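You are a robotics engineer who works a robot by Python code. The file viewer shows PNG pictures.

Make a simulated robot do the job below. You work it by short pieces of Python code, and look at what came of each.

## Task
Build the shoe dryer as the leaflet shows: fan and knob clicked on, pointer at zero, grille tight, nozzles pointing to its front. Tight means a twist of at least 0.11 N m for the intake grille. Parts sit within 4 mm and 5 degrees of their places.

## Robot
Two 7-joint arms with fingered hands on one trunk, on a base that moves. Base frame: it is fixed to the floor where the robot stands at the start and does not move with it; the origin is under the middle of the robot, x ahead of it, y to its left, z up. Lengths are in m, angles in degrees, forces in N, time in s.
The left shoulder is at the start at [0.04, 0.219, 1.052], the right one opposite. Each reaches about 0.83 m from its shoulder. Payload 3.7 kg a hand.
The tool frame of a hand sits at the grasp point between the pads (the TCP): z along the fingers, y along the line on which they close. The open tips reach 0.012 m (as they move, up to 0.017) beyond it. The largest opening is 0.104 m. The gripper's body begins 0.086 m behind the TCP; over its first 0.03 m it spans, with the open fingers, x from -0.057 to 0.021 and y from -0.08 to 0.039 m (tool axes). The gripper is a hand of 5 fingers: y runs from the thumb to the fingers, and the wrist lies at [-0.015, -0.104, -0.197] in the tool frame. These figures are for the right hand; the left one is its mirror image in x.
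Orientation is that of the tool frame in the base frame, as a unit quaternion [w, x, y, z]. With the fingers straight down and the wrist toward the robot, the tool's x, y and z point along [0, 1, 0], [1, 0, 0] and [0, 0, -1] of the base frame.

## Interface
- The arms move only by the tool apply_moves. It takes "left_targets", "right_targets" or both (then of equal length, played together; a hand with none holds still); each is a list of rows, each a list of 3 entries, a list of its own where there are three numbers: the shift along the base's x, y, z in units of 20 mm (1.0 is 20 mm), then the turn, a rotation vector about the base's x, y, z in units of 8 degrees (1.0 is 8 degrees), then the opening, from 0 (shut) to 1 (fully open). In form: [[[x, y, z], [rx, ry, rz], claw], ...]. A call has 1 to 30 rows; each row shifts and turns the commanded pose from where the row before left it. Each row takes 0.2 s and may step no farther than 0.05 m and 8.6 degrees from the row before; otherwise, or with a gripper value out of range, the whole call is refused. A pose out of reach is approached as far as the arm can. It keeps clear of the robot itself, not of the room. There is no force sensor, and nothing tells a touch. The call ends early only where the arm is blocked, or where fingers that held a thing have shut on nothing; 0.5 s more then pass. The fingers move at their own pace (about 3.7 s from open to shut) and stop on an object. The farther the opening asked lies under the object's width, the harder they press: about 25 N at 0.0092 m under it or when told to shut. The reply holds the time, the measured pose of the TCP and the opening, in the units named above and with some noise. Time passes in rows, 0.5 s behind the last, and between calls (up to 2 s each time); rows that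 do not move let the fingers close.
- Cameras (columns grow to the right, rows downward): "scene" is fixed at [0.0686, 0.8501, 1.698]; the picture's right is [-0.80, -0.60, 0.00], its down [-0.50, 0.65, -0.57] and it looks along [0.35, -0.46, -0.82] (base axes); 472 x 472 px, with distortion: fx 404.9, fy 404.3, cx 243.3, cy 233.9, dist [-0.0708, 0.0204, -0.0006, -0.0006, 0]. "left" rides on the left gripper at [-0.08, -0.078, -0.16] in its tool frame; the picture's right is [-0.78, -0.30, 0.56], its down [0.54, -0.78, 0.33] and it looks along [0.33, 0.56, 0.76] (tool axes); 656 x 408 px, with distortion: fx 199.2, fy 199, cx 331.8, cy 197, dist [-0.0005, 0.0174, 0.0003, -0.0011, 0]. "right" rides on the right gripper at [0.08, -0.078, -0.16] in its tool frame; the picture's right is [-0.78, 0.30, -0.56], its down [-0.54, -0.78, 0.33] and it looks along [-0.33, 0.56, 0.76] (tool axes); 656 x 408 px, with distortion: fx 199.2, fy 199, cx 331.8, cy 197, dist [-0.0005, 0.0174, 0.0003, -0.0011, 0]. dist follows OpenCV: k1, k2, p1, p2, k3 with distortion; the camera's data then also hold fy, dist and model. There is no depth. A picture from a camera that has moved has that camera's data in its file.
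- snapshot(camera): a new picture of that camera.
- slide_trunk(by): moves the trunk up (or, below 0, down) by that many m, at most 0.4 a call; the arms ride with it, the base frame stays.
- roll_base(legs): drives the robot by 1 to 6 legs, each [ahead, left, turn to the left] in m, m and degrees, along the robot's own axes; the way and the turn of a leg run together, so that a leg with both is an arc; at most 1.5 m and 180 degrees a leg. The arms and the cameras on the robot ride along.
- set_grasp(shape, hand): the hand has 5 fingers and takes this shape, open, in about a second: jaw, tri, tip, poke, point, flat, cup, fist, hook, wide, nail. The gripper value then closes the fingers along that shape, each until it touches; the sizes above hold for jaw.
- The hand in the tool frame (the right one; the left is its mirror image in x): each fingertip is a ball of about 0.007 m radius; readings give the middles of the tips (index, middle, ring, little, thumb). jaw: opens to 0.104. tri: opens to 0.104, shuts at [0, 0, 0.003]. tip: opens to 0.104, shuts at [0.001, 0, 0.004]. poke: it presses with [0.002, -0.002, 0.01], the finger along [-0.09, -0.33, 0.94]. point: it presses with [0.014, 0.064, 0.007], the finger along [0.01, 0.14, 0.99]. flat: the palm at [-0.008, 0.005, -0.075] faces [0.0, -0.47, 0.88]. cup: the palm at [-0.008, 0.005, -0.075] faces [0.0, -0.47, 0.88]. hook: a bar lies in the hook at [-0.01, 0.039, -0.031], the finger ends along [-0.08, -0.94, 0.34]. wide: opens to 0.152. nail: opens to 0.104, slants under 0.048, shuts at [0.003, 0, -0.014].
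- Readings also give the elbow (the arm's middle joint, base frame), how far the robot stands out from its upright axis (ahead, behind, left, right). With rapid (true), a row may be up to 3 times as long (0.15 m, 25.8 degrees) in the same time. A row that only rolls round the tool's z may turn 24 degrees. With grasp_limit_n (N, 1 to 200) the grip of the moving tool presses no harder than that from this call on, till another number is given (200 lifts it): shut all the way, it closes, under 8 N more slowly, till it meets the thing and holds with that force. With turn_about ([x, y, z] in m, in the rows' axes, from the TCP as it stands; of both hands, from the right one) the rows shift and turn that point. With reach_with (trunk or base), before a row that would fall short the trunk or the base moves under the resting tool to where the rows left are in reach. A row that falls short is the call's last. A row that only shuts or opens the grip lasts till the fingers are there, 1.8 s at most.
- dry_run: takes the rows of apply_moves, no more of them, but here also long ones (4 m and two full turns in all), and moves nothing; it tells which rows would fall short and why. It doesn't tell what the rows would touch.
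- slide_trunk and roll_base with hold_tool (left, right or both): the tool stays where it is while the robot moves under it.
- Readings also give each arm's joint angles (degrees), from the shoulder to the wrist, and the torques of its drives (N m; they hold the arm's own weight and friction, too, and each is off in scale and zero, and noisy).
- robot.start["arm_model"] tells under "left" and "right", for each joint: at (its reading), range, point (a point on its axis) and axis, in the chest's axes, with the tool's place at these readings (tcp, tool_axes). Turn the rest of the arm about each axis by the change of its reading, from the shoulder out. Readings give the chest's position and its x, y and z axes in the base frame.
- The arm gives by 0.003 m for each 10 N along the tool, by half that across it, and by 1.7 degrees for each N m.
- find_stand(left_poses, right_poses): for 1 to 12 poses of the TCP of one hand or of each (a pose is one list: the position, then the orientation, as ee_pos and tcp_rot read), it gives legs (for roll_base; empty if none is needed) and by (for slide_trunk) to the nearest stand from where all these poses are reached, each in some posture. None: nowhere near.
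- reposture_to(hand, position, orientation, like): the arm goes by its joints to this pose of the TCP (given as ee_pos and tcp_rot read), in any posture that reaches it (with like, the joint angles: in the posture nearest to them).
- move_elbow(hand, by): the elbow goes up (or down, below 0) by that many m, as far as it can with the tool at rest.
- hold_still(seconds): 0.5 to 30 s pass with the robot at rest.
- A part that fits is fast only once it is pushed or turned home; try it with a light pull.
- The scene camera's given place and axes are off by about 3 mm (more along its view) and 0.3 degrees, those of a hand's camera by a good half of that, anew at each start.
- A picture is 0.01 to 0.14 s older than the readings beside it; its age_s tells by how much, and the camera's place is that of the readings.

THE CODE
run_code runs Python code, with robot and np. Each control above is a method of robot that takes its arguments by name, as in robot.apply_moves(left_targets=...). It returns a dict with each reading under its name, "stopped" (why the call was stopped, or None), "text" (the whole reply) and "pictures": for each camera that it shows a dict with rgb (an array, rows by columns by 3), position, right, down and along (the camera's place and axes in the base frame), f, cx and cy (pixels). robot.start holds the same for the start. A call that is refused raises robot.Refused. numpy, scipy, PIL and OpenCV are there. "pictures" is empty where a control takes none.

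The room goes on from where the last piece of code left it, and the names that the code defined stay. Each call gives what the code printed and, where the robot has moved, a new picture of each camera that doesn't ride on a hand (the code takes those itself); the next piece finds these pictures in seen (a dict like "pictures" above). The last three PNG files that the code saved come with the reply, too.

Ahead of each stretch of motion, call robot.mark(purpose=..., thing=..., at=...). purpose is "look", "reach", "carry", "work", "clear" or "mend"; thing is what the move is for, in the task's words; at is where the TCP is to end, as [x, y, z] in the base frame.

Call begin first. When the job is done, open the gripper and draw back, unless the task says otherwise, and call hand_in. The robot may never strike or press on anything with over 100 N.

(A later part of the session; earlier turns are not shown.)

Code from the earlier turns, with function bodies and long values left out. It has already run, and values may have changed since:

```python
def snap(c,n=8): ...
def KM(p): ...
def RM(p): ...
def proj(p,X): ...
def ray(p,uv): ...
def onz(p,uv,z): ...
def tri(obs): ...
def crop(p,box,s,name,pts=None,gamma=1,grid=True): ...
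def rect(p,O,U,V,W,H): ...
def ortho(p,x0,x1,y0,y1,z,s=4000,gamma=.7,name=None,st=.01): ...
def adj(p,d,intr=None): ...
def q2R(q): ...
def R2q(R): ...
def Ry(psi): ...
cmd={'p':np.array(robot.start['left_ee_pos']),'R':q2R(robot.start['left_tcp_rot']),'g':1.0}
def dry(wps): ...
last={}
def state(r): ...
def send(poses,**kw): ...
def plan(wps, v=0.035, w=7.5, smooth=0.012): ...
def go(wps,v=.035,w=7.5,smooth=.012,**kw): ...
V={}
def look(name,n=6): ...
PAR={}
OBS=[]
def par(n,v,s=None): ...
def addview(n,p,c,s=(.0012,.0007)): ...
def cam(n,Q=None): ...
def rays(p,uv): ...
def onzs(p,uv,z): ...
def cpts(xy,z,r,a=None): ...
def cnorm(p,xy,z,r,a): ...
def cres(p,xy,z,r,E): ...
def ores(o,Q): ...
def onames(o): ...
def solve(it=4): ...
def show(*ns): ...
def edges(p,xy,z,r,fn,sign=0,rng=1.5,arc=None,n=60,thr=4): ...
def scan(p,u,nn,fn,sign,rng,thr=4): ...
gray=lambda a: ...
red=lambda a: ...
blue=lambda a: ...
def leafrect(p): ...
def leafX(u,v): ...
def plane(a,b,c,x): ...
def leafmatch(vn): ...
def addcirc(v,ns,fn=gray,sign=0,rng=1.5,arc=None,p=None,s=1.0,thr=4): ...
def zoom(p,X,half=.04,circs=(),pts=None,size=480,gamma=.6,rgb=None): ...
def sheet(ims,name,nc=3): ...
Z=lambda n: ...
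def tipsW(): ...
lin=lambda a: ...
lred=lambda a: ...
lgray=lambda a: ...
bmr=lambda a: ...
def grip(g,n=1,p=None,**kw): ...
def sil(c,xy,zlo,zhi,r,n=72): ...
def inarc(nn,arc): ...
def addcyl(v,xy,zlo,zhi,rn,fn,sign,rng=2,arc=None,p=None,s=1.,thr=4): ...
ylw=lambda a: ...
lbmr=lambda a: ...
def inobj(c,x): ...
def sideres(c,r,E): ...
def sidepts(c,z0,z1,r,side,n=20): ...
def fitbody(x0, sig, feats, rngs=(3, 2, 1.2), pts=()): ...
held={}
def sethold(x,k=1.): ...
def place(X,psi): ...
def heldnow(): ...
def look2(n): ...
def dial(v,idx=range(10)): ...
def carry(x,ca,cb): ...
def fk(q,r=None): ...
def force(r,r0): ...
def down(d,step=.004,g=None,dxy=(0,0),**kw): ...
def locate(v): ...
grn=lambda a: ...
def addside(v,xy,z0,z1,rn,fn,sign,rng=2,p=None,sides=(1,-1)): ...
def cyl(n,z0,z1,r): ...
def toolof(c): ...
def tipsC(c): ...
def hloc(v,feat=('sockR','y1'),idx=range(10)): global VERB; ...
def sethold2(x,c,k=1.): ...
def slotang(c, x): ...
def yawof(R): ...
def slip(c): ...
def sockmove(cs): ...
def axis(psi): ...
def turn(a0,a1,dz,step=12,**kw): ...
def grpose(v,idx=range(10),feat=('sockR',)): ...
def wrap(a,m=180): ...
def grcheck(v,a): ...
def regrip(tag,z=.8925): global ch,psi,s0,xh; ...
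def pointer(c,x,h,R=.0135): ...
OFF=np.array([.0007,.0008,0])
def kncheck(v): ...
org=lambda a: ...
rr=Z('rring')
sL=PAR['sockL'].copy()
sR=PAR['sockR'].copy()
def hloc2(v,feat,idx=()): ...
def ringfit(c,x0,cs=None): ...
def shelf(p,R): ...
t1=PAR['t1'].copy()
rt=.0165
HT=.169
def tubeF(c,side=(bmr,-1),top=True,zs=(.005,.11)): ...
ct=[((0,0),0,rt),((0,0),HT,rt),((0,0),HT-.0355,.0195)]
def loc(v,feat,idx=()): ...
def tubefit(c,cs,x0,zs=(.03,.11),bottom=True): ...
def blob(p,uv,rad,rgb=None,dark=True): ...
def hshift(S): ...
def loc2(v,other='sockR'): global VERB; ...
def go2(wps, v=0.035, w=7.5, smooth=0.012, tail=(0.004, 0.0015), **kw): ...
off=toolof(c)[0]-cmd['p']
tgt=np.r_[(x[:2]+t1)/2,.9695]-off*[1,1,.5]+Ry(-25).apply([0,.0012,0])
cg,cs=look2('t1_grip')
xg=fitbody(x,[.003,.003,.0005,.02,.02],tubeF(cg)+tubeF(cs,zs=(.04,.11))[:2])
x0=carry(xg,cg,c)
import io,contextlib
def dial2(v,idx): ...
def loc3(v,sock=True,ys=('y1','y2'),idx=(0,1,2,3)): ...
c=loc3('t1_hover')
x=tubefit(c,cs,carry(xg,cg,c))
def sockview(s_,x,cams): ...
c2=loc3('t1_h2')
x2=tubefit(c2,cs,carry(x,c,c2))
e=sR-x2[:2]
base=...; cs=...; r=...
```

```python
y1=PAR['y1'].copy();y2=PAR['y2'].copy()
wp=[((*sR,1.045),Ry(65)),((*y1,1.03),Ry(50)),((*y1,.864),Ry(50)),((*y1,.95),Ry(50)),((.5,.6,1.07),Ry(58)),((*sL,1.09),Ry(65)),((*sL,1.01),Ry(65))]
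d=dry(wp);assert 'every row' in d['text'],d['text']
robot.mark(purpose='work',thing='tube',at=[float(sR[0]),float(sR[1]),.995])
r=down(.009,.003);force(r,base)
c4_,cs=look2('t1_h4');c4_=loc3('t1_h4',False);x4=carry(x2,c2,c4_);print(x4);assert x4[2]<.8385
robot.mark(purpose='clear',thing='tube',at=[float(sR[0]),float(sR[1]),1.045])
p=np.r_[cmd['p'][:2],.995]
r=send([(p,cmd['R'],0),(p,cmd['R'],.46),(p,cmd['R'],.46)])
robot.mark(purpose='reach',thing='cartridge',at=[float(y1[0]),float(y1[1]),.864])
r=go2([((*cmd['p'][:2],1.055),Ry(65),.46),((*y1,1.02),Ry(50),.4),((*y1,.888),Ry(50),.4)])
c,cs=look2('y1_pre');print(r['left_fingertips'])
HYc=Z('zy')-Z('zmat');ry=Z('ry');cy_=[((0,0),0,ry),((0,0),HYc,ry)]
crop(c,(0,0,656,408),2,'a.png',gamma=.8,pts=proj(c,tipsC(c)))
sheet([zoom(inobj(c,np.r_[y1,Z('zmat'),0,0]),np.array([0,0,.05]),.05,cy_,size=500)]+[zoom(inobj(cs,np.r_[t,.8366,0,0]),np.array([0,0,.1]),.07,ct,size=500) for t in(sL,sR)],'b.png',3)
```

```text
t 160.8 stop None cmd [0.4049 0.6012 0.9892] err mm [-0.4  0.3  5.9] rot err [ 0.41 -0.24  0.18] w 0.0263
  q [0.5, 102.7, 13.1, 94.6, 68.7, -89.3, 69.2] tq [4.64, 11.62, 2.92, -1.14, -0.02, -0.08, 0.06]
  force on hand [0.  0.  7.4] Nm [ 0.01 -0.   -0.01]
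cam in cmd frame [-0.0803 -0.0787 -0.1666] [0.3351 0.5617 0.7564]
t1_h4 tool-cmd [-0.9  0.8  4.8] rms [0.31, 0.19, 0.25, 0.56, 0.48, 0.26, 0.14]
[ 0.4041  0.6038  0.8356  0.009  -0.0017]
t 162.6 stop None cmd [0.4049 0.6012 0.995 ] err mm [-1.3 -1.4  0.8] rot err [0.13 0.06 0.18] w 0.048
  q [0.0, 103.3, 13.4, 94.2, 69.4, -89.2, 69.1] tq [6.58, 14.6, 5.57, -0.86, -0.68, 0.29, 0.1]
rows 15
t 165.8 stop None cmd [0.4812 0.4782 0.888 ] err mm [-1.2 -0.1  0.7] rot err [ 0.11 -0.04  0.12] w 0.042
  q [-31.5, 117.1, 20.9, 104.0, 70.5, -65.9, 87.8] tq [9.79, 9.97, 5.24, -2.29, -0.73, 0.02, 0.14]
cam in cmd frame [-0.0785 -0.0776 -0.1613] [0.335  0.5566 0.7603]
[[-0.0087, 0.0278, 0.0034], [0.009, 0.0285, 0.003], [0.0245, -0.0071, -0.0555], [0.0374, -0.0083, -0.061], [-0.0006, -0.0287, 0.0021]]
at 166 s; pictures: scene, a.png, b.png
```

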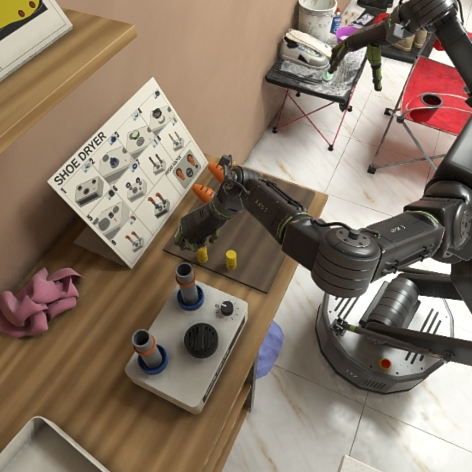

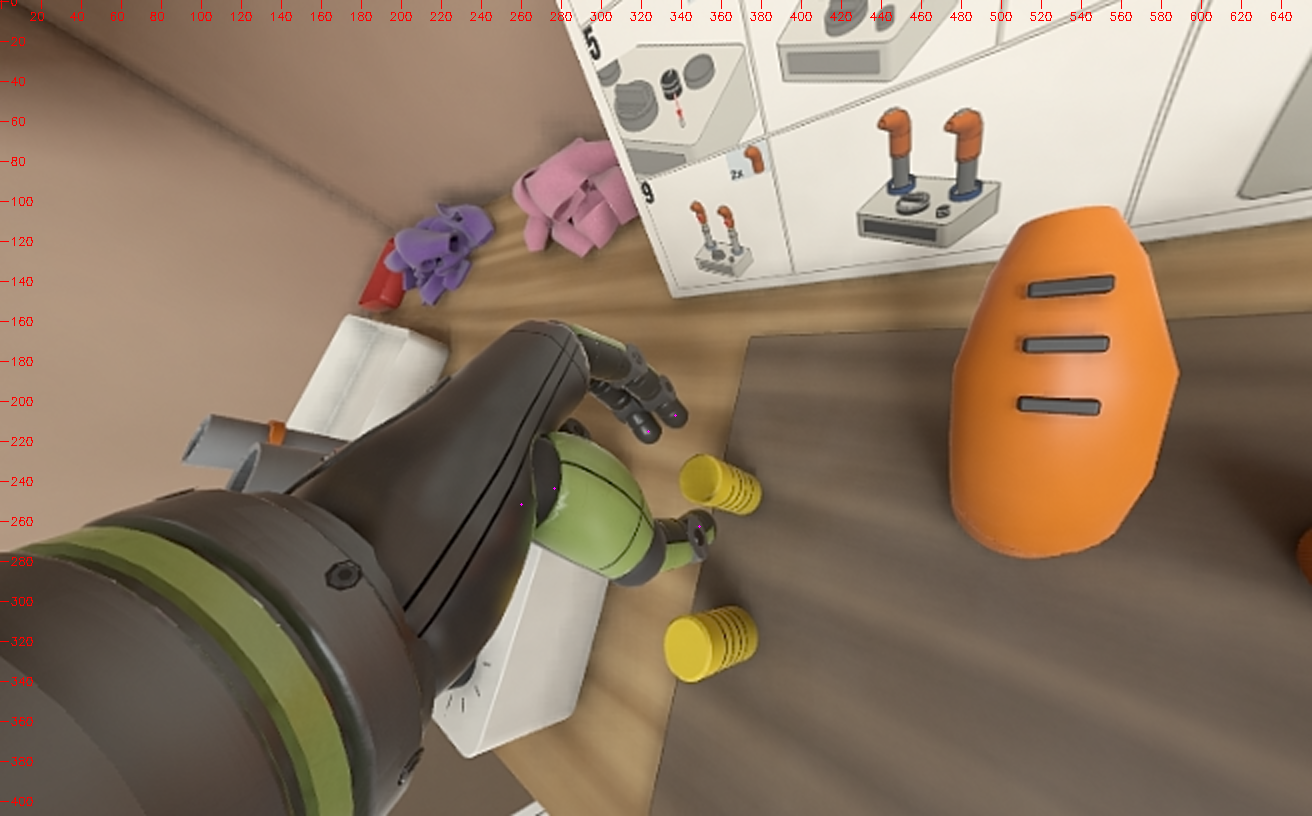

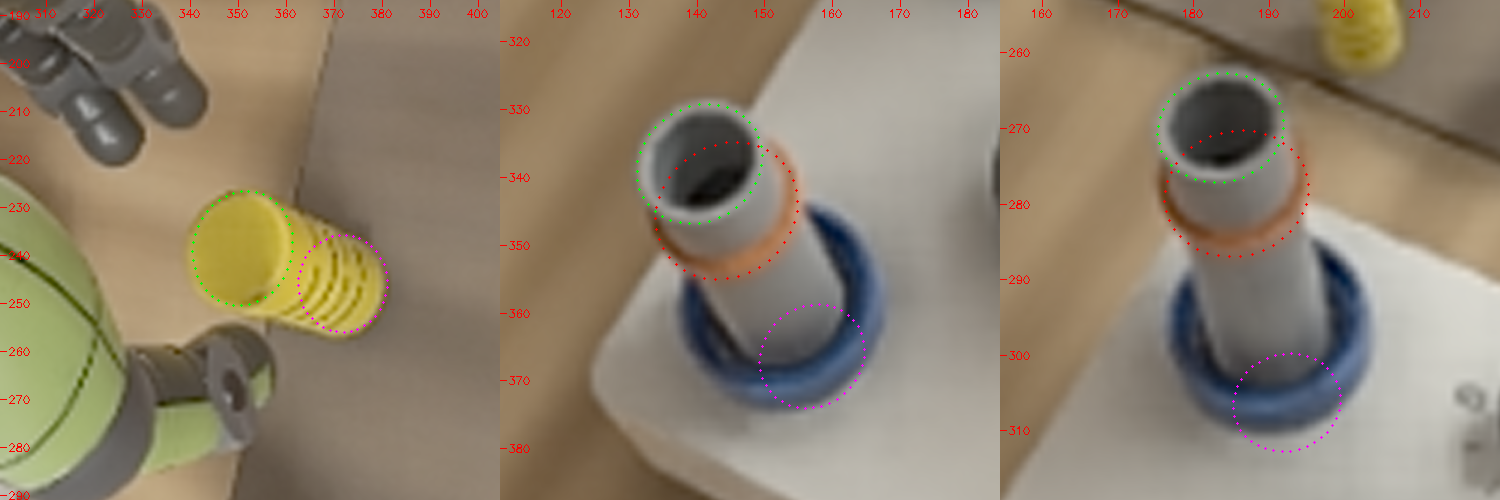

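```python
ZT=.8366+HT;TT={}
for n,s_ in(('L',sL),('R',sR)):
    x=fitbody(np.r_[s_,ZT,0,0],[.003,.003,1e-5,1e-5,1e-5],[(cs,'c',0,.0137,lgray,1,None)],rngs=(1.2,1.2));TT[n]=x[:2];print((x[:2]-s_)*1000)
leafmatch('y1_pre');c=hloc('y1_pre',('y1','y2'),[]);off=toolof(c)[0]-cmd['p']
tgt=np.r_[y1,Z('zy')-.0025]-off*[1,1,.5]+Ry(50).apply([0,.001,0])
r=go([(tgt,Ry(50),.35)],v=.012)
r=grip(0,1,grasp_limit_n=8);print(r['left_fingertips']);assert .014<r['left_gripper_width']<.026
cg,cs=look2('y1_grip');leafmatch('y1_grip');cg=hloc('y1_grip',('y2',),[])
yl=lambda a:(a[...,1]-a[...,2])/(a.sum(-1)+20)*300
def cartF(c): return [(c,'side',(.004,.035),ry,yl,-1,1),(c,'side',(.004,.03),ry,yl,-1,-1),(c,'near',0.0005,ry,yl,-1,None),(c,'far',HYc-.0005,ry,yl,-1,(90,220))]
xg=fitbody(np.r_[y1,Z('zmat'),0,0],[.003,.003,.0005,.03,.03],cartF(cg))
sethold2(xg,cg,.7)
robot.mark(purpose='carry',thing='cartridge',at=[float(sL[0]),float(sL[1]),1.017])
r=go2([((*cmd['p'][:2],.95),Ry(50),0),((.5,.6,1.07),Ry(58),0),(*place(np.r_[TT['L'],1.04]-OFF,65),0),(*place(np.r_[TT['L'],ZT+.006]-OFF,65),0)])
c,cs=look2('y1_hover');print(r['left_fingertips'])
crop(c,(0,0,656,408),2,'a.png',gamma=.8)
x0=carry(xg,cg,c);print(x0)
def mouthview(n,x,rad,cams,h=.045,extra=()): sheet([zoom(k,np.r_[TT[n],ZT+.012],h,[(TT[n],ZT,.0137),(TT[n],ZT,rt),(TT[n],ZT-.0355,.0195),(x[:2],x[2],rad)]+list(extra),size=650,gamma=.7) for k in cams],'b.png',2)
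mouthview('L',x0,ry,(c,cs))
```

```text
body [ 370.8  754.1 1005.6] tilt [-0. -0.] sd [0.2 0.2 0. ] [0. 0.] [(72, 0.2, 0.14)]
[-0.4201 -1.1591]
body [ 403.8  601.8 1005.6] tilt [-0. -0.] sd [0.2 0.2 0. ] [0. 0.] [(72, 0.16, 0.14)]
[ 0.2778 -0.9311]
y1_pre leaf [19, 20, 21, 25, 26]
y1_pre tool-cmd [0.2 1.1 0.3] rms [0.11, 0.09, 0.07, 0.07, 0.06, 0.22, 0.41, 0.47, 0.17]
t 167.0 stop None cmd [0.4816 0.4778 0.863 ] err mm [-1.3 -0.8 -0.7] rot err [0.04 0.11 0.12] w 0.0355
  q [-35.3, 117.2, 20.6, 104.4, 67.7, -63.3, 91.3] tq [10.04, 10.25, 5.29, -2.43, -0.64, 0.07, 0.12]
t 168.7 stop None cmd [0.4816 0.4778 0.863 ] err mm [-1.1 -0.9 -0.4] rot err [ 0.11 -0.04  0.12] w 0.0179
  q [-35.3, 117.2, 20.6, 104.3, 67.7, -63.3, 91.2] tq [10.18, 9.7, 4.98, -2.04, -0.6, -0.12, 0.14]
[[-0.0092, 0.0142, 0.0031], [0.0088, 0.0161, 0.0043], [0.0251, -0.0074, -0.059], [0.0356, -0.0079, -0.0646], [-0.001, -0.0188, 0.003]]
cam in cmd frame [-0.081  -0.0771 -0.1609] [0.3356 0.5553 0.7609]
y1_grip leaf [19, 20, 21, 25]
y1_grip tool-cmd [ 0.6  0.2 -0.1] rms [0.11, 0.07, 0.07, 0.08, 0.4, 0.2]
body [480.  475.1 811.4] tilt [-5.9  2. ] sd [0.2 0.3 0.5] [0.5 0.4] [(11, -0.43, 0.36), (12, -0.21, 0.91), (33, 0.09, 0.39), (29, -0.01, 0.39)]
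held {'p': array([-0.0002, -0.0036,  0.0516]), 'a': array([ 0.0273,  0.071 , -0.9971])}
rows 19
t 172.8 stop None cmd [0.3712 0.7527 1.0633] err mm [-1.7 -0.   0.3] rot err [0.1  0.25 0.05] w 0.0184
  q [-4.5, 108.3, 17.3, 61.2, 72.9, -78.4, 39.0] tq [6.02, 16.94, 4.74, -0.96, -0.46, 0.66, 0.15]
cam in cmd frame [-0.0794 -0.0764 -0.1601] [0.3378 0.555  0.7603]
[[-0.0092, 0.0142, 0.0031], [0.0078, 0.0173, 0.0047], [0.0252, -0.004, -0.0654], [0.0368, -0.005, -0.0702], [-0.0014, -0.0189, 0.0036]]
[ 0.3693  0.7555  1.0111 -0.0315  0.0045]
at 173 s; pictures: scene, a.png, b.png
```

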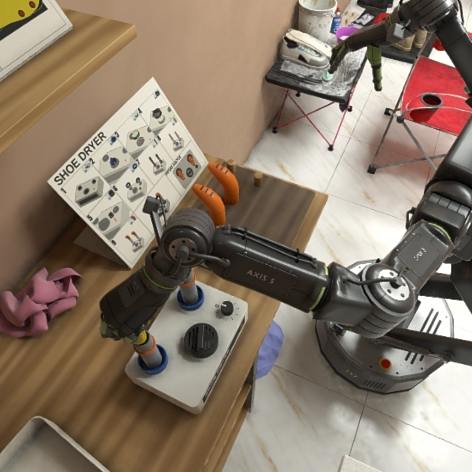

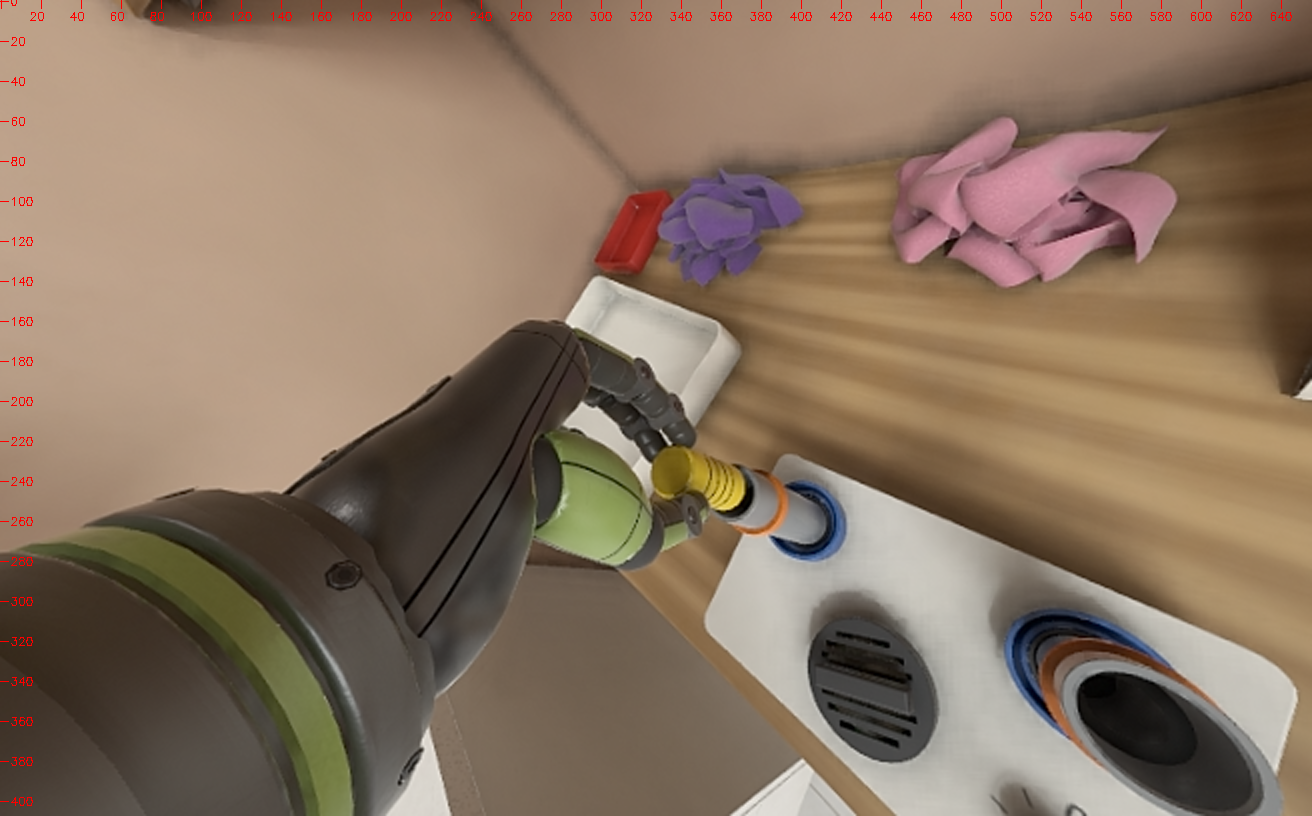

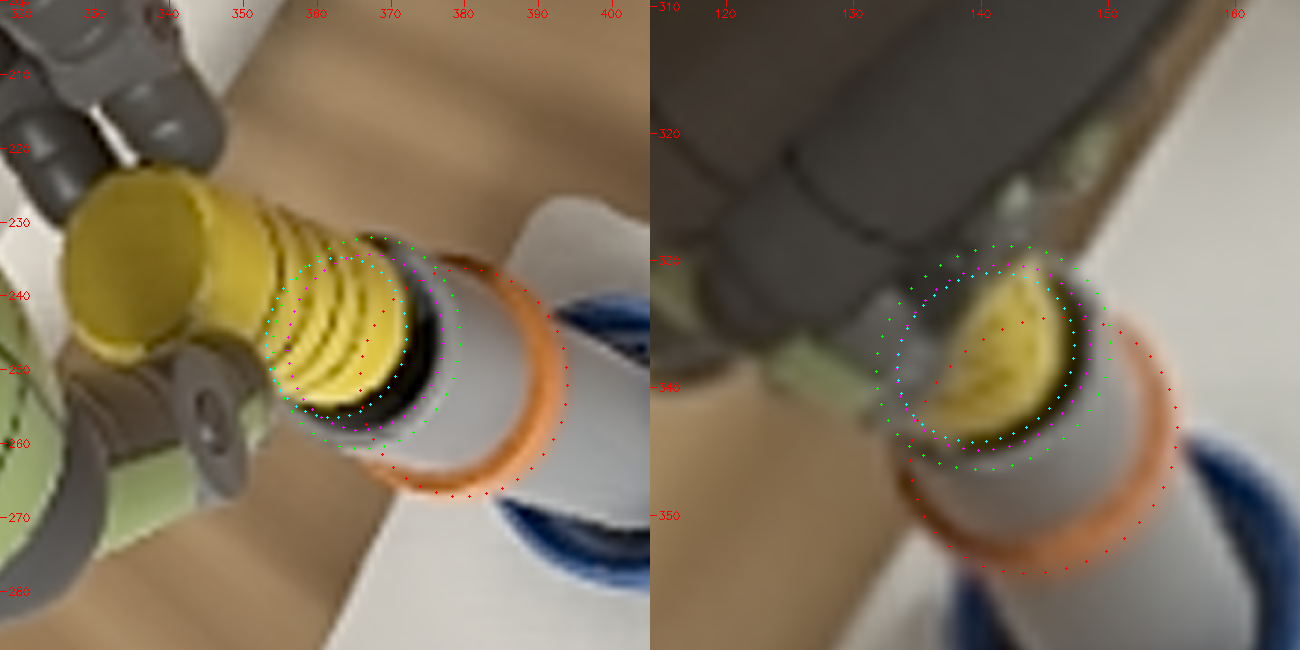

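```python
par('TL_',TT['L']);par('TR_',TT['R']);par('zT',ZT);par('rti',.0138);par('zC',ZT-.0355);par('rC',.0195)
def loc4(v,n,mouth=True):
    with contextlib.redirect_stdout(io.StringIO()):
        for g in(3,1.5,1.2):
            addcirc(v,('T%s_'%n,'zC','rC'),org,-1,g,(-90,70))
            if mouth and g<3: addcirc(v,('T%s_'%n,'zT','rti'),lgray,1,g,(-90,30))
            if n=='L':
                addcirc(v,('gril','zg1','rgr'),lgray,1,g,(130,330))
            else:
                addcyl(v,'kn2','zk0','zk1','rknob',lgray,1,g,(130,50))
                if g<3: dial2(v,(0,1,2,3))
            c=locate(v)
    print(v,'tool-cmd',np.round((toolof(c)[0]-V[v]['cp'])*1000,1),'rms',[round(float(np.sqrt(np.mean((ores(o,PAR)*o[4])**2))),2) for o in OBS if o[1]==v]);return c
def cartfit(c,cs,x0):
    F=[(c,'side',(.004,.04),ry,ylw,-1,1),(c,'side',(.004,.04),ry,ylw,-1,-1),(c,'near',0.0005,ry,ylw,-1,None),(c,'far',HYc-.0005,ry,yl,-1,(90,250))]
    if cs is not None: F+=[(cs,'near',.0005,ry,ylw,-1,(-110,10))]
    return fitbody(x0,[.003,.003,.0006,.05,.05],F,rngs=(2.5,1.5,1.2))
c=loc4('y1_hover','L');x0=carry(xg,cg,c);print(x0);cartfit(c,None,x0);x=cartfit(c,cs,x0);print((TT['L']-x[:2])*1000)
sheet([zoom(inobj(k,x_),np.array([0,0,.02]),.04,cy_,size=500) for k,x_ in((cg,xg),(c,x),(cs,x))],'a.png')
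mouthview('L',x,ry,(c,cs))
k=c;sheet([zoom(k,np.r_[TT['R'],.99],.025,[(TT['R'],ZT,.0138),(TT['R'],ZT-.04,.0138)],gamma=.4,size=600)],'c.png',1)
```

```text
y1_hover tool-cmd [-0.5  2.2 -0.7] rms [0.43, 0.41, 0.11]
[ 0.3694  0.7555  1.0109 -0.0315  0.0044]
body [ 370.8  757.2 1010.5] tilt [ 0.9 -0.9] sd [0.2 0.4 0.7] [0.5 0.3] [(12, -0.54, 0.56), (5, -0.24, 0.59), (33, 0.07, 0.23), (33, -0.01, 0.44)]
body [ 371.2  756.7 1011.8] tilt [ 1.6 -0.8] sd [0.1 0.2 0.3] [0.4 0.3] [(10, -0.58, 0.5), (6, -0.26, 0.63), (33, 0.05, 0.18), (33, -0.02, 0.44), (25, -0.12, 0.12)]
[-0.3296 -2.5372]
at 173 s; pictures: a.png, b.png, c.png
```

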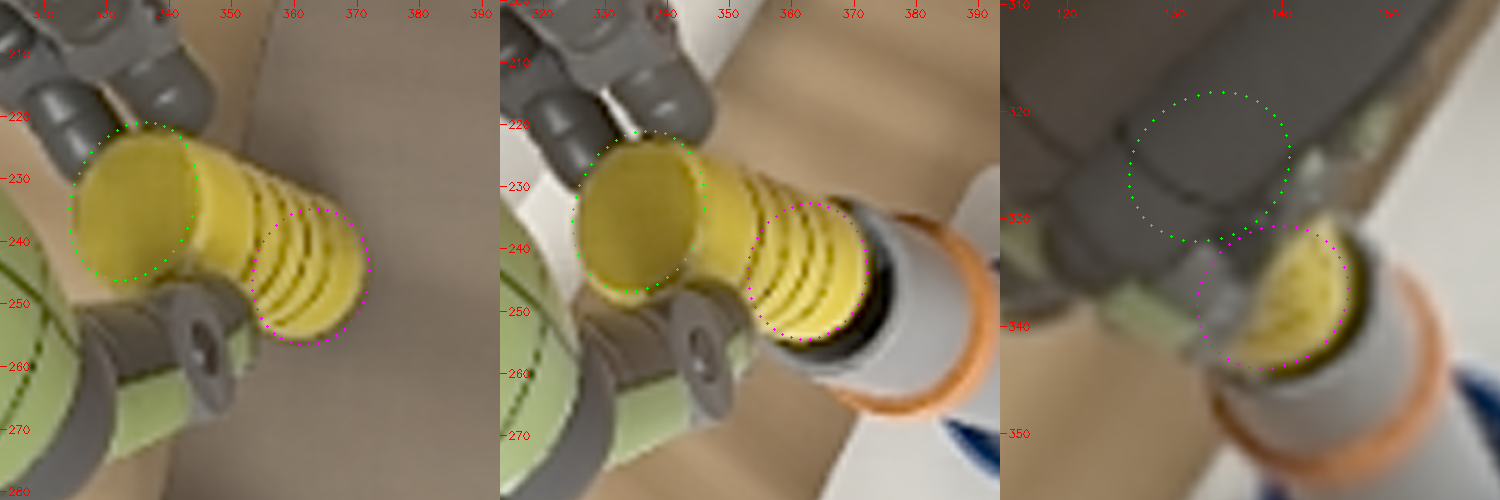

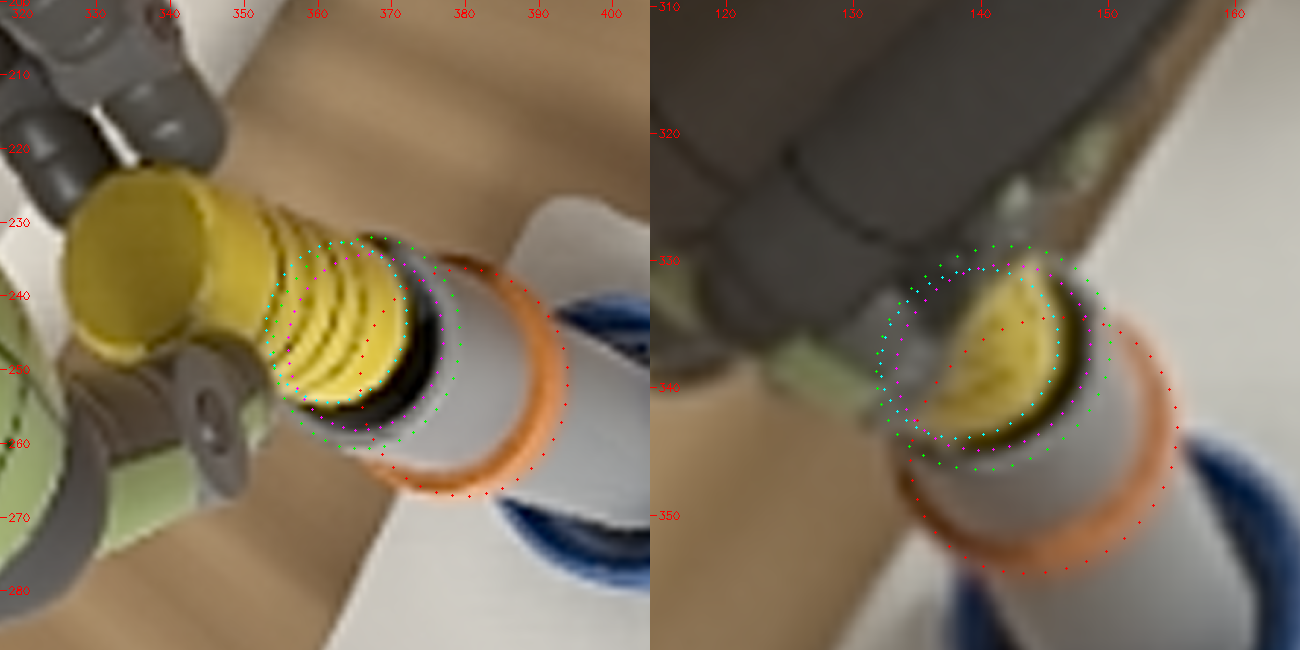

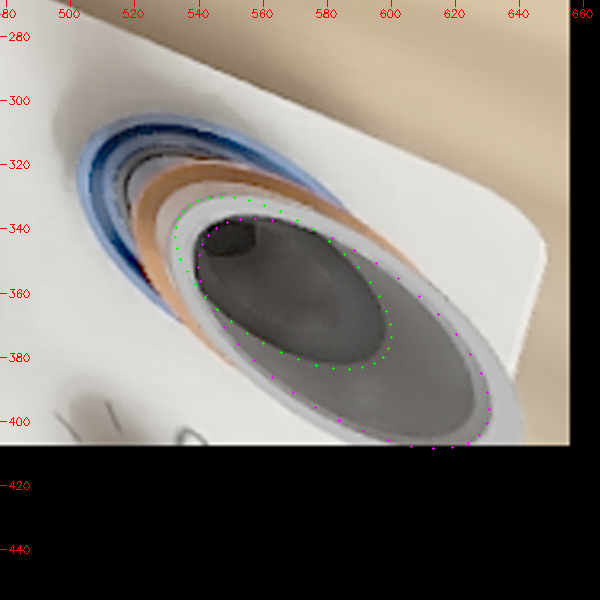

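```python
def insert_cart(n,x,c,tag):
    global base
    sethold(x,.7)
    r=send([(*place(np.r_[TT[n],ZT+z],65),0) for z in(.004,.0025,.002)])
    c2,cs=look2(tag+'_h2');c2=loc4(tag+'_h2',n,False);x2=cartfit(c2,cs,carry(x,c,c2));e=TT[n]-x2[:2];print(e*1000)
    if np.linalg.norm(e)>.002: mouthview(n,x2,ry,(c2,cs));return x2,c2
    p=cmd['p'].copy();base=dict(last)
    r=send([(p+np.r_[e*.8,-d],cmd['R'],0) for d in(.0005,.002,.004,.006)]);f=force(r,base)
    if f[2]<1.8: r=go([(cmd['p']+[0,0,-.033],cmd['R'],0)],v=.007);f=force(r,base)
    c3,cs=look2(tag+'_h3');c3=loc4(tag+'_h3',n,False);x3=carry(x2,c2,c3);print(x3,ZT-x3[2])
    mouthview(n,x3+[0,0,HYc,0,0],ry,(c3,cs));return x2,c2
x2,c2=insert_cart('L',x,c,'y1')
```

```text
t 173.5 stop None cmd [0.3714 0.7512 1.0591] err mm [-1.1 -0.1  0.1] rot err [0.19 0.25 0.05] w 0.0184
  q [-5.4, 108.5, 17.5, 60.7, 74.0, -78.9, 38.8] tq [6.67, 16.71, 4.75, -0.53, -0.56, 0.62, 0.17]
cam in cmd frame [-0.0807 -0.0783 -0.161 ] [0.3368 0.556  0.7598]
y1_h2 tool-cmd [-0.4  1.  -0.6] rms [0.45, 0.2]
body [ 371.1  753.  1007.9] tilt [ 0.7 -0.4] sd [0.1 0.2 0.3] [0.4 0.3] [(14, -0.31, 0.63), (5, -0.1, 0.71), (33, 0.06, 0.18), (33, -0.02, 0.5), (25, -0.08, 0.11)]
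[-0.2651  1.0997]
t 174.8 stop None cmd [0.3712 0.7521 1.0531] err mm [0.7 0.1 0.2] rot err [0.17 0.14 0.05] w 0.0184
  q [-5.2, 107.7, 17.2, 61.2, 73.5, -78.5, 39.1] tq [6.04, 17.47, 5.04, -0.75, -0.51, 0.72, 0.21]
  force on hand [-0.4  0.1 -0.5] Nm [ 0.02  0.   -0.02]
t 176.4 stop None cmd [0.3712 0.7521 1.0201] err mm [-0.3 -1.1 -1.4] rot err [0.17 0.14 0.05] w 0.0184
  q [-1.2, 102.8, 14.5, 65.8, 68.4, -78.2, 41.7] tq [6.15, 17.22, 5.0, -0.4, -0.53, 0.54, 0.2]
  force on hand [ 0.3  0.7 -0.5] Nm [-0.01 -0.01 -0.05]
cam in cmd frame [-0.0798 -0.0783 -0.16  ] [0.3381 0.5558 0.7595]
y1_h3 tool-cmd [ 0.   0.9 -0.8] rms [0.35, 0.2]
[ 0.3713  0.7539  0.9686  0.0115 -0.0062] 0.03695504644384995
at 176 s; pictures: scene, b.png
```

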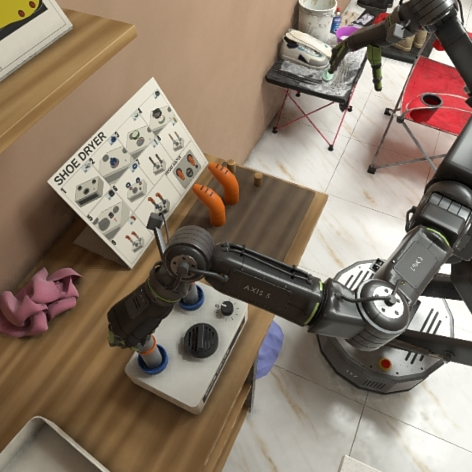

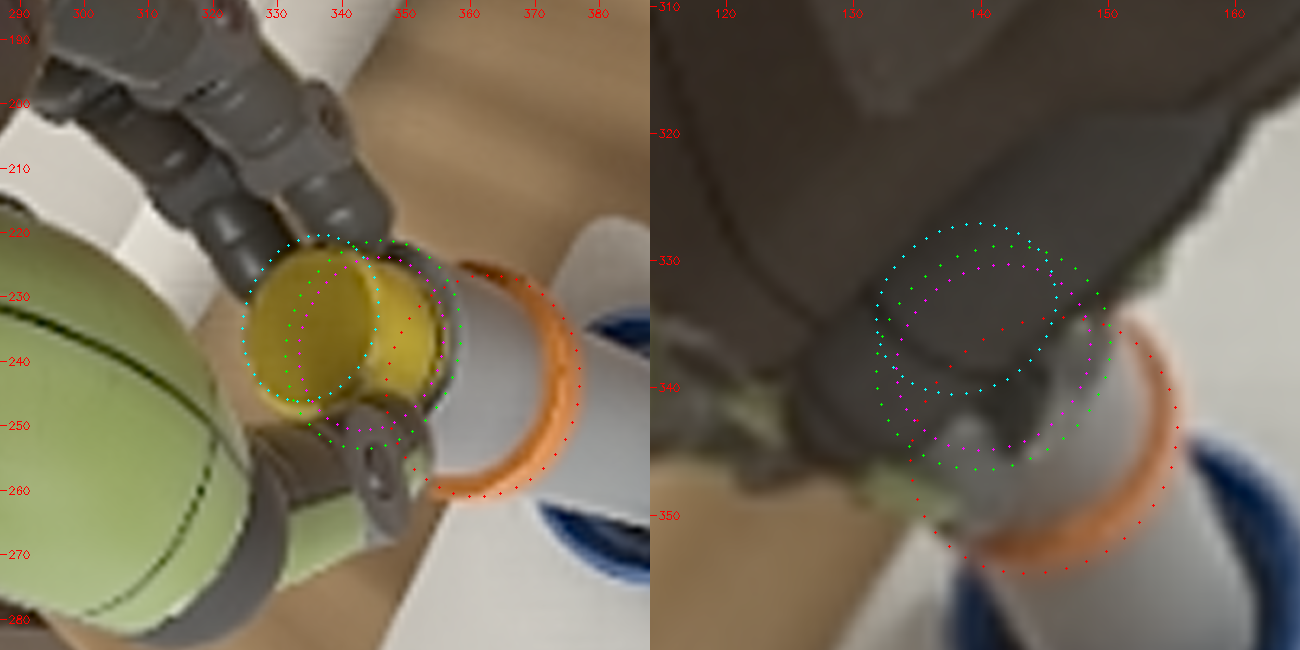

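```python
r=down(.0055,.003);force(r,base)
c3,cs=look2('y1_h4');c3=loc4('y1_h4','L',False);x3=carry(x2,c2,c3);print(x3,ZT-x3[2])
robot.mark(purpose='clear',thing='cartridge',at=[float(sL[0]),float(sL[1]),1.06])
p=cmd['p']+[0,0,.0015];Rr=cmd['R']
r=send([(p,Rr,.38),(p,Rr,.38)])
robot.mark(purpose='reach',thing='cartridge',at=[float(y2[0]),float(y2[1]),.864])
r=go2([((*cmd['p'][:2],1.07),Ry(65),.4),((*y2,1.045),Ry(50),.4),((*y2,.888),Ry(50),.4)])
c,cs=look2('y2_pre');print(r['left_fingertips'])
crop(c,(0,0,656,408),2,'a.png',gamma=.8,pts=proj(c,tipsC(c)))
sheet([zoom(inobj(c,np.r_[y2,Z('zmat'),0,0]),np.array([0,0,.05]),.05,cy_,size=500)]+[zoom(inobj(cs,np.r_[TT[t],.8366,0,0]),np.array([0,0,.15]),.05,ct+[((0,0),HT+.0145,ry)],size=500) for t in'LR'],'b.png',3)
```

```text
t 177.3 stop None cmd [0.3712 0.7521 1.0146] err mm [-0.7  0.1  3.3] rot err [0.26 0.   0.04] w 0.0187
  q [-0.8, 102.2, 14.3, 66.1, 67.8, -78.0, 41.8] tq [3.57, 14.12, 3.17, -0.14, 0.1, -0.04, 0.07]
  force on hand [0.3 1.5 5.7] Nm [-0.   -0.02  0.04]
cam in cmd frame [-0.0796 -0.0772 -0.1641] [0.3355 0.5584 0.7587]
y1_h4 tool-cmd [0.2 1.  3.2] rms [0.44, 0.15]
[ 0.3716  0.7539  0.9672  0.0125 -0.0096] 0.03841299636946882
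t 178.2 stop None cmd [0.3712 0.7521 1.0161] err mm [-0.5 -0.3 -0.4] rot err [0.17 0.14 0.05] w 0.0378
  q [-0.7, 102.1, 14.1, 66.3, 67.8, -78.3, 41.8] tq [6.39, 16.85, 4.72, -0.5, -0.56, 0.49, 0.21]
rows 20
t 182.6 stop None cmd [0.4094 0.4498 0.888 ] err mm [-1.  -0.2 -1.6] rot err [0.04 0.11 0.12] w 0.0413
  q [-15.0, 104.2, 13.9, 122.1, 63.1, -80.3, 91.1] tq [7.38, 11.18, 5.37, -1.18, -0.81, 0.0, 0.11]
cam in cmd frame [-0.0811 -0.077  -0.1601] [0.337  0.5567 0.7592]
[[-0.0087, 0.027, 0.0037], [0.009, 0.0268, 0.0049], [0.024, -0.0077, -0.0551], [0.0359, -0.0079, -0.0618], [-0.0005, -0.0285, 0.0034]]
at 183 s; pictures: scene, a.png, b.png
```

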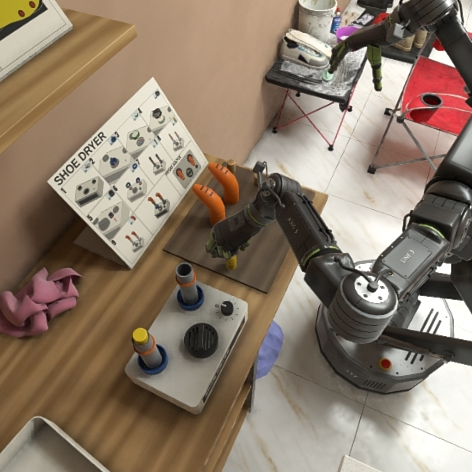

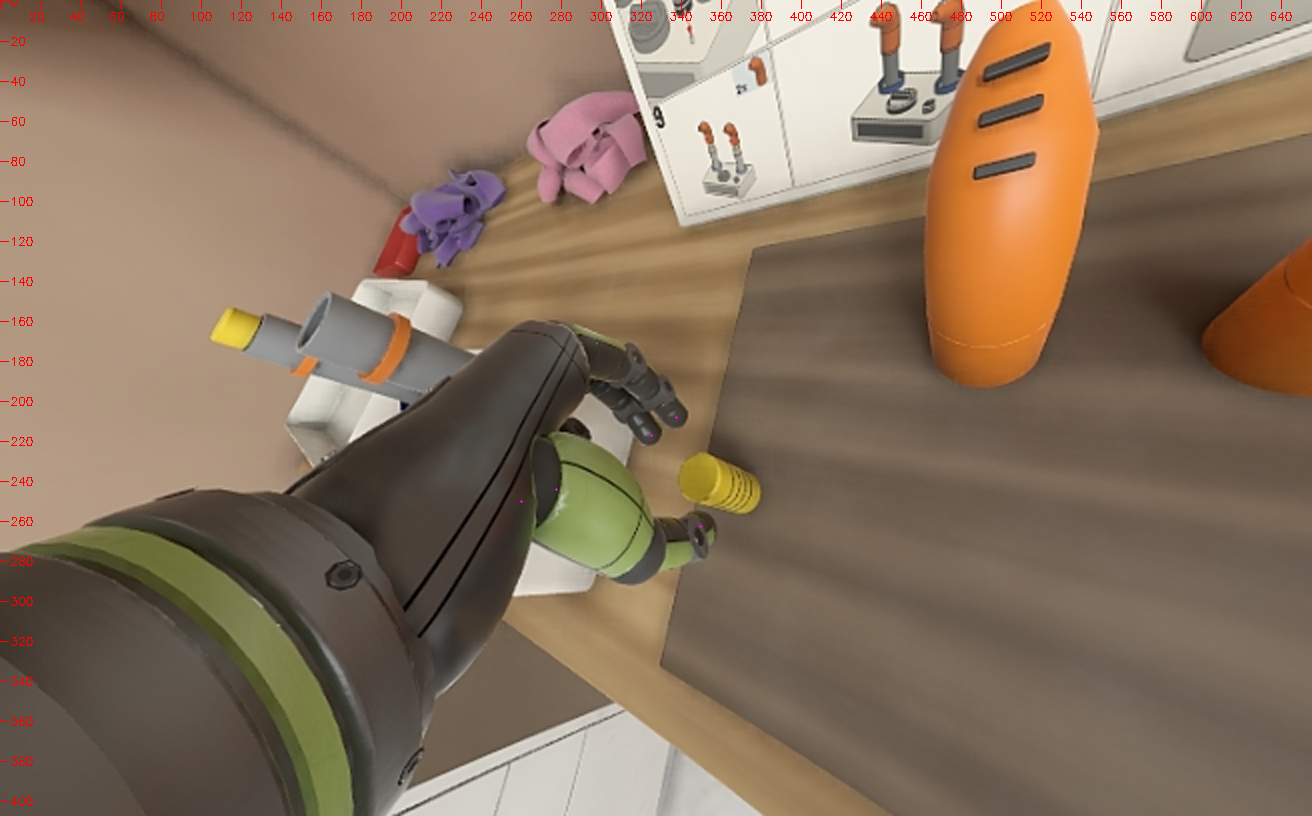

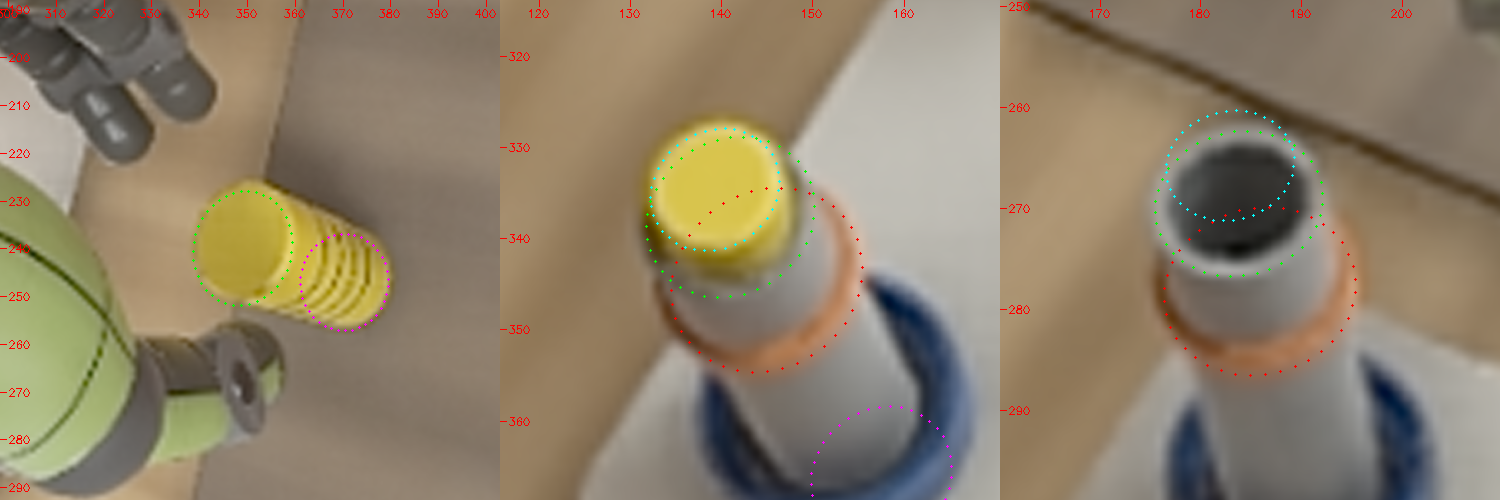

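```python
leafmatch('y2_pre');c=hloc('y2_pre',('y2',),[]);off=toolof(c)[0]-cmd['p']
xx=fitbody(np.r_[TT['L'],ZT-.04,0,0],[.001,.001,.005,.003,.003],[(c,'far',HYc-.0005,ry,yl,-1,None),(cs,'far',HYc-.0005,ry,ylw,-1,None)]);print('left cartridge depth',ZT-xx[2])
tgt=np.r_[y2,Z('zy')-.003]-off*[1,1,.5]+Ry(50).apply([0,.0015,0])
r=go([(tgt,Ry(50),.35)],v=.012)
r=grip(0,1,grasp_limit_n=8);print(r['left_fingertips']);assert .014<r['left_gripper_width']<.026
cg,cs=look2('y2_grip');leafmatch('y2_grip');cg=hloc('y2_grip',(),[])
xg=fitbody(np.r_[y2,Z('zmat'),0,0],[.003,.003,.0005,.03,.03],cartF(cg))
sethold2(xg,cg,.5);held['p'][:2]*=.7
robot.mark(purpose='carry',thing='cartridge',at=[float(sR[0]),float(sR[1]),1.017])
r=go2([((*cmd['p'][:2],.99),Ry(50),0),((.407,.52,1.085),Ry(60),0),(*place(np.r_[TT['R'],1.04]-[0,.0008,0],65),0),(*place(np.r_[TT['R'],ZT+.006]-[0,.0008,0],65),0)])
c,cs=look2('y2_hover');print(r['left_fingertips'])
c=loc4('y2_hover','R');x0=carry(xg,cg,c);print(x0);cartfit(c,None,x0);x=cartfit(c,cs,x0);print((TT['R']-x[:2])*1000)
sheet([zoom(inobj(k,x_),np.array([0,0,.02]),.04,cy_,size=500) for k,x_ in((cg,xg),(c,x),(cs,x))],'a.png')
mouthview('R',x,ry,(c,cs))
```

```text
y2_pre leaf [21, 25]
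y2_pre tool-cmd [-0.   0.8 -0.6] rms [0.05, 0.11, 0.23, 0.59]
body [370.3 753.7 968.2] tilt [0.1 0. ] sd [0.2 0.3 0.1] [0.2 0.2] [(31, 0.34, 0.61), (37, -0.03, 0.09)]
left cartridge depth 0.037397387720461195
t 183.7 stop None cmd [0.4103 0.4502 0.863 ] err mm [-1.6  1.1 -0.2] rot err [0.25 0.03 0.23] w 0.0376
  q [-18.8, 103.8, 12.9, 122.3, 59.6, -77.6, 93.9] tq [7.44, 11.0, 5.17, -0.92, -0.78, -0.08, 0.19]
t 185.4 stop None cmd [0.4103 0.4502 0.863 ] err mm [-1.4  0.1 -0.7] rot err [ 0.11 -0.04  0.23] w 0.0196
  q [-19.1, 104.1, 13.0, 122.3, 59.7, -77.5, 94.0] tq [7.15, 10.9, 5.36, -0.94, -0.69, -0.11, 0.18]
[[-0.0088, 0.0146, 0.0042], [0.0095, 0.0151, 0.0049], [0.0249, -0.007, -0.0588], [0.0352, -0.0079, -0.0659], [0.0017, -0.0204, 0.0028]]
cam in cmd frame [-0.0795 -0.078  -0.1593] [0.3371 0.5559 0.7598]
y2_grip leaf [21, 25]
y2_grip tool-cmd [ 0.1  0.8 -1. ] rms [0.01, 0.07]
body [408.8 446.4 811.5] tilt [-5.   2.3] sd [0.2 0.2 0.5] [0.5 0.4] [(15, -0.01, 0.99), (10, -0.42, 0.48), (34, 0.17, 0.43), (29, -0.0, 0.58)]
held {'p': array([-0.0019, -0.0046,  0.0505]), 'a': array([ 0.0122,  0.0462, -0.9989])}
rows 15
t 188.8 stop None cmd [0.4035 0.6022 1.0622] err mm [-1.  -0.7 -0.3] rot err [-0.12 -0.09  0.15] w 0.0185
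  q [-1.5, 110.8, 18.2, 89.7, 74.0, -91.0, 65.5] tq [6.64, 14.17, 5.37, -2.07, -0.77, 0.38, 0.13]
cam in cmd frame [-0.0804 -0.0776 -0.1591] [0.3334 0.5557 0.7616]
[[-0.0092, 0.0145, 0.0036], [0.0095, 0.0151, 0.0049], [0.025, -0.0051, -0.0651], [0.0375, -0.0053, -0.0704], [-0.0007, -0.0197, 0.0024]]
y2_hover tool-cmd [-0.   1.  -0.9] rms [0.34, 0.7, 0.26, 0.18, 0.22, 0.26, 0.24]
[ 0.4038  0.6005  1.0107 -0.0503  0.0058]
body [ 404.2  602.6 1011.1] tilt [ 0.3 -0.2] sd [0.2 0.4 0.8] [0.5 0.3] [(12, 0.46, 0.86), (8, -0.11, 0.6), (33, 0.04, 0.17), (34, -0.0, 0.39)]
body [ 403.9  602.8 1010.4] tilt [-0.  -0.3] sd [0.1 0.2 0.3] [0.4 0.3] [(11, 0.09, 1.01), (7, -0.07, 0.48), (33, 0.04, 0.19), (34, -0.02, 0.38), (24, 0.09, 0.15)]
[-0.0818 -0.9756]
at 189 s; pictures: scene, a.png, b.png
```

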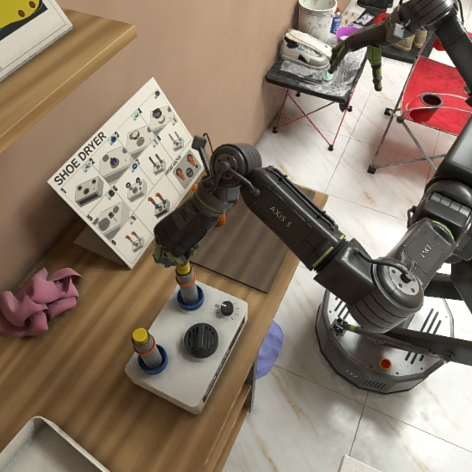

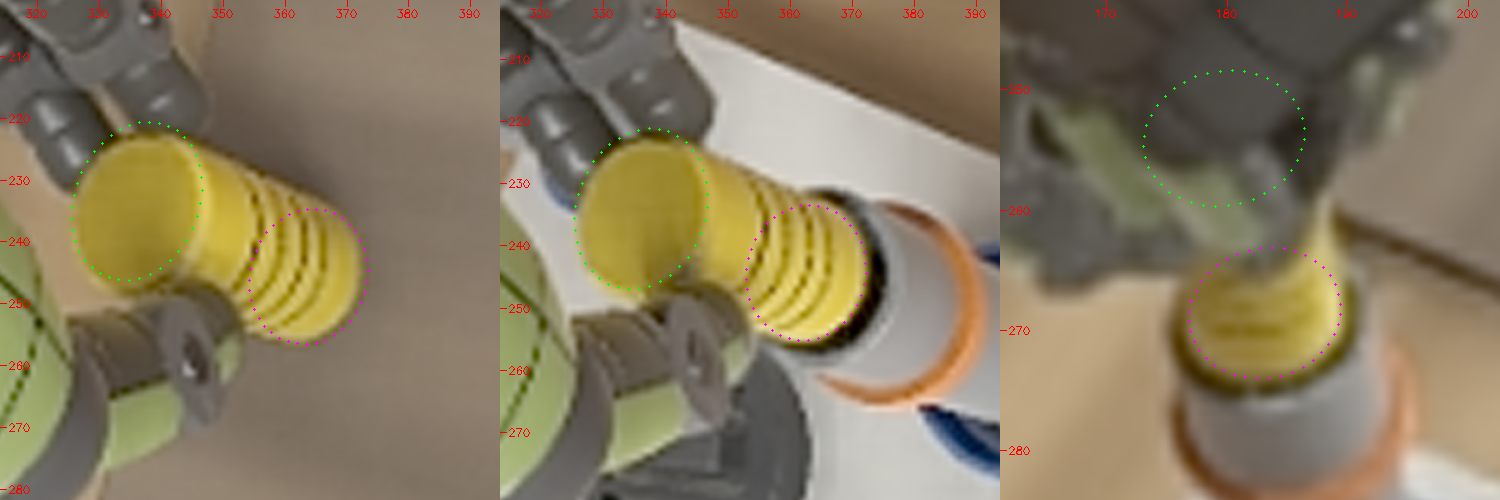

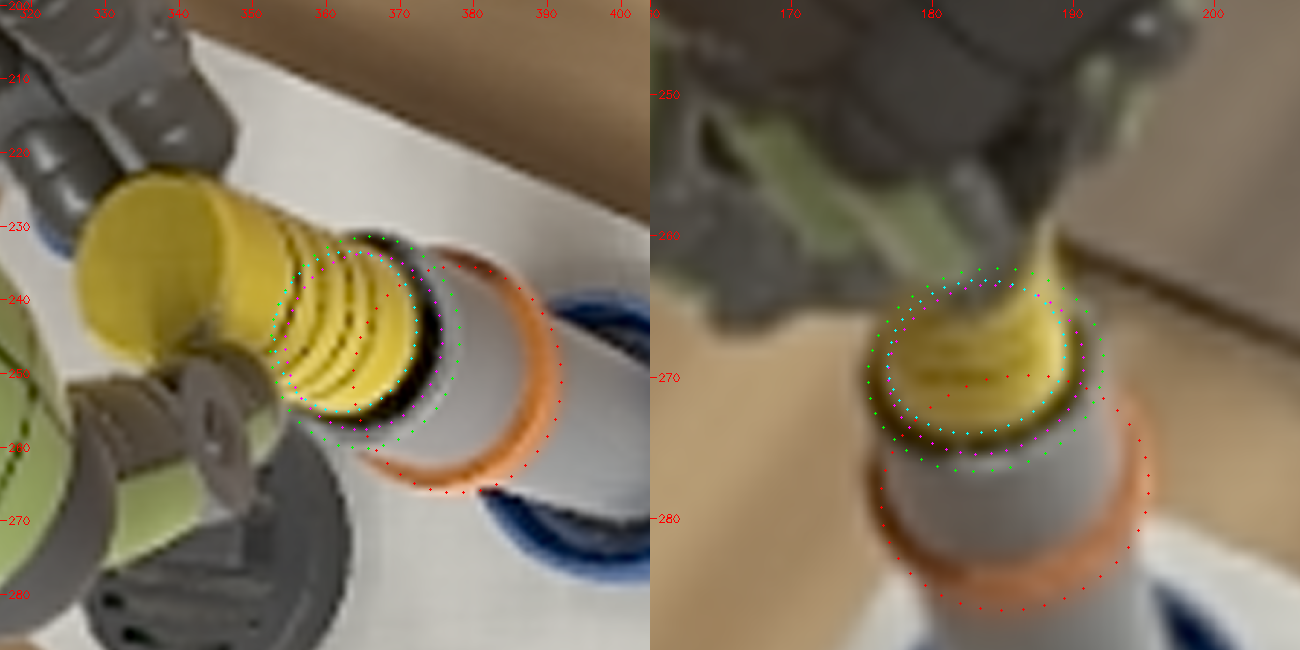

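```python
e=TT['R']-x[:2];p=cmd['p'].copy();base=dict(last);x2,c2=x,c
r=send([(p+np.r_[e*.8,-d],cmd['R'],0) for d in(.0015,.004,.0065,.009)]);f=force(r,base)
if f[2]<1.8: r=go([(cmd['p']+[0,0,-.0375],cmd['R'],0)],v=.007);f=force(r,base)
c3,cs=look2('y2_h3');c3=loc4('y2_h3','R',False);x3=carry(x2,c2,c3);print(x3,ZT-x3[2])
mouthview('R',x3+[0,0,HYc,0,0],ry,(c3,cs))
k=cam('y1_hover');xm=fitbody(np.r_[TT['R'],ZT,0,0],[.002,.002,.0003,1e-5,1e-5],[(k,'c',0,.0138,lgray,1,None)])
for d in(.036,.038,.040,.042,.044):
    E=edges(k,xm[:2],ZT-d,.0138,gray,1,3,(230,30),thr=2);rs_=cres(k,xm[:2],ZT-d,.0138,E);print(d,len(E),np.median(rs_))
```

```text
t 190.1 stop None cmd [0.4035 0.6014 1.0532] err mm [-1.  -1.3 -0. ] rot err [ 0.02 -0.    0.15] w 0.0185
  q [-1.2, 109.8, 17.5, 90.8, 73.1, -90.9, 66.3] tq [7.0, 13.55, 5.27, -1.73, -0.79, 0.21, 0.15]
  force on hand [0.7 0.2 0.2] Nm [-0.03  0.01 -0.05]
t 191.8 stop None cmd [0.4035 0.6014 1.0157] err mm [-0.2 -0.2  2.6] rot err [-0.06 -0.34  0.15] w 0.0189
  q [0.2, 105.3, 14.6, 94.8, 68.7, -90.2, 69.0] tq [4.83, 12.87, 4.54, -1.18, -0.3, 0.17, 0.11]
  force on hand [0.3 1.2 3.1] Nm [-0.05 -0.   -0.03]
cam in cmd frame [-0.0793 -0.078  -0.1635] [0.3331 0.5567 0.7609]
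y2_h3 tool-cmd [0.3 0.6 2.4] rms [0.49, 0.24, 0.2, 0.33, 0.09, 0.05]
[ 0.4043  0.6017  0.9672  0.0004 -0.009 ] 0.038413959047427615
body [ 403.8  603.6 1013.7] tilt [-0.  0.] sd [0.1 0.1 0.5] [0. 0.] [(60, 0.11, 0.49)]
0.036 22 0.5562450926943503
0.038 22 1.3465048198950726
0.04 17 1.6252487870612982
0.042 13 2.049884448949778
0.044 11 2.079810820467763
at 192 s; pictures: scene, b.png
```

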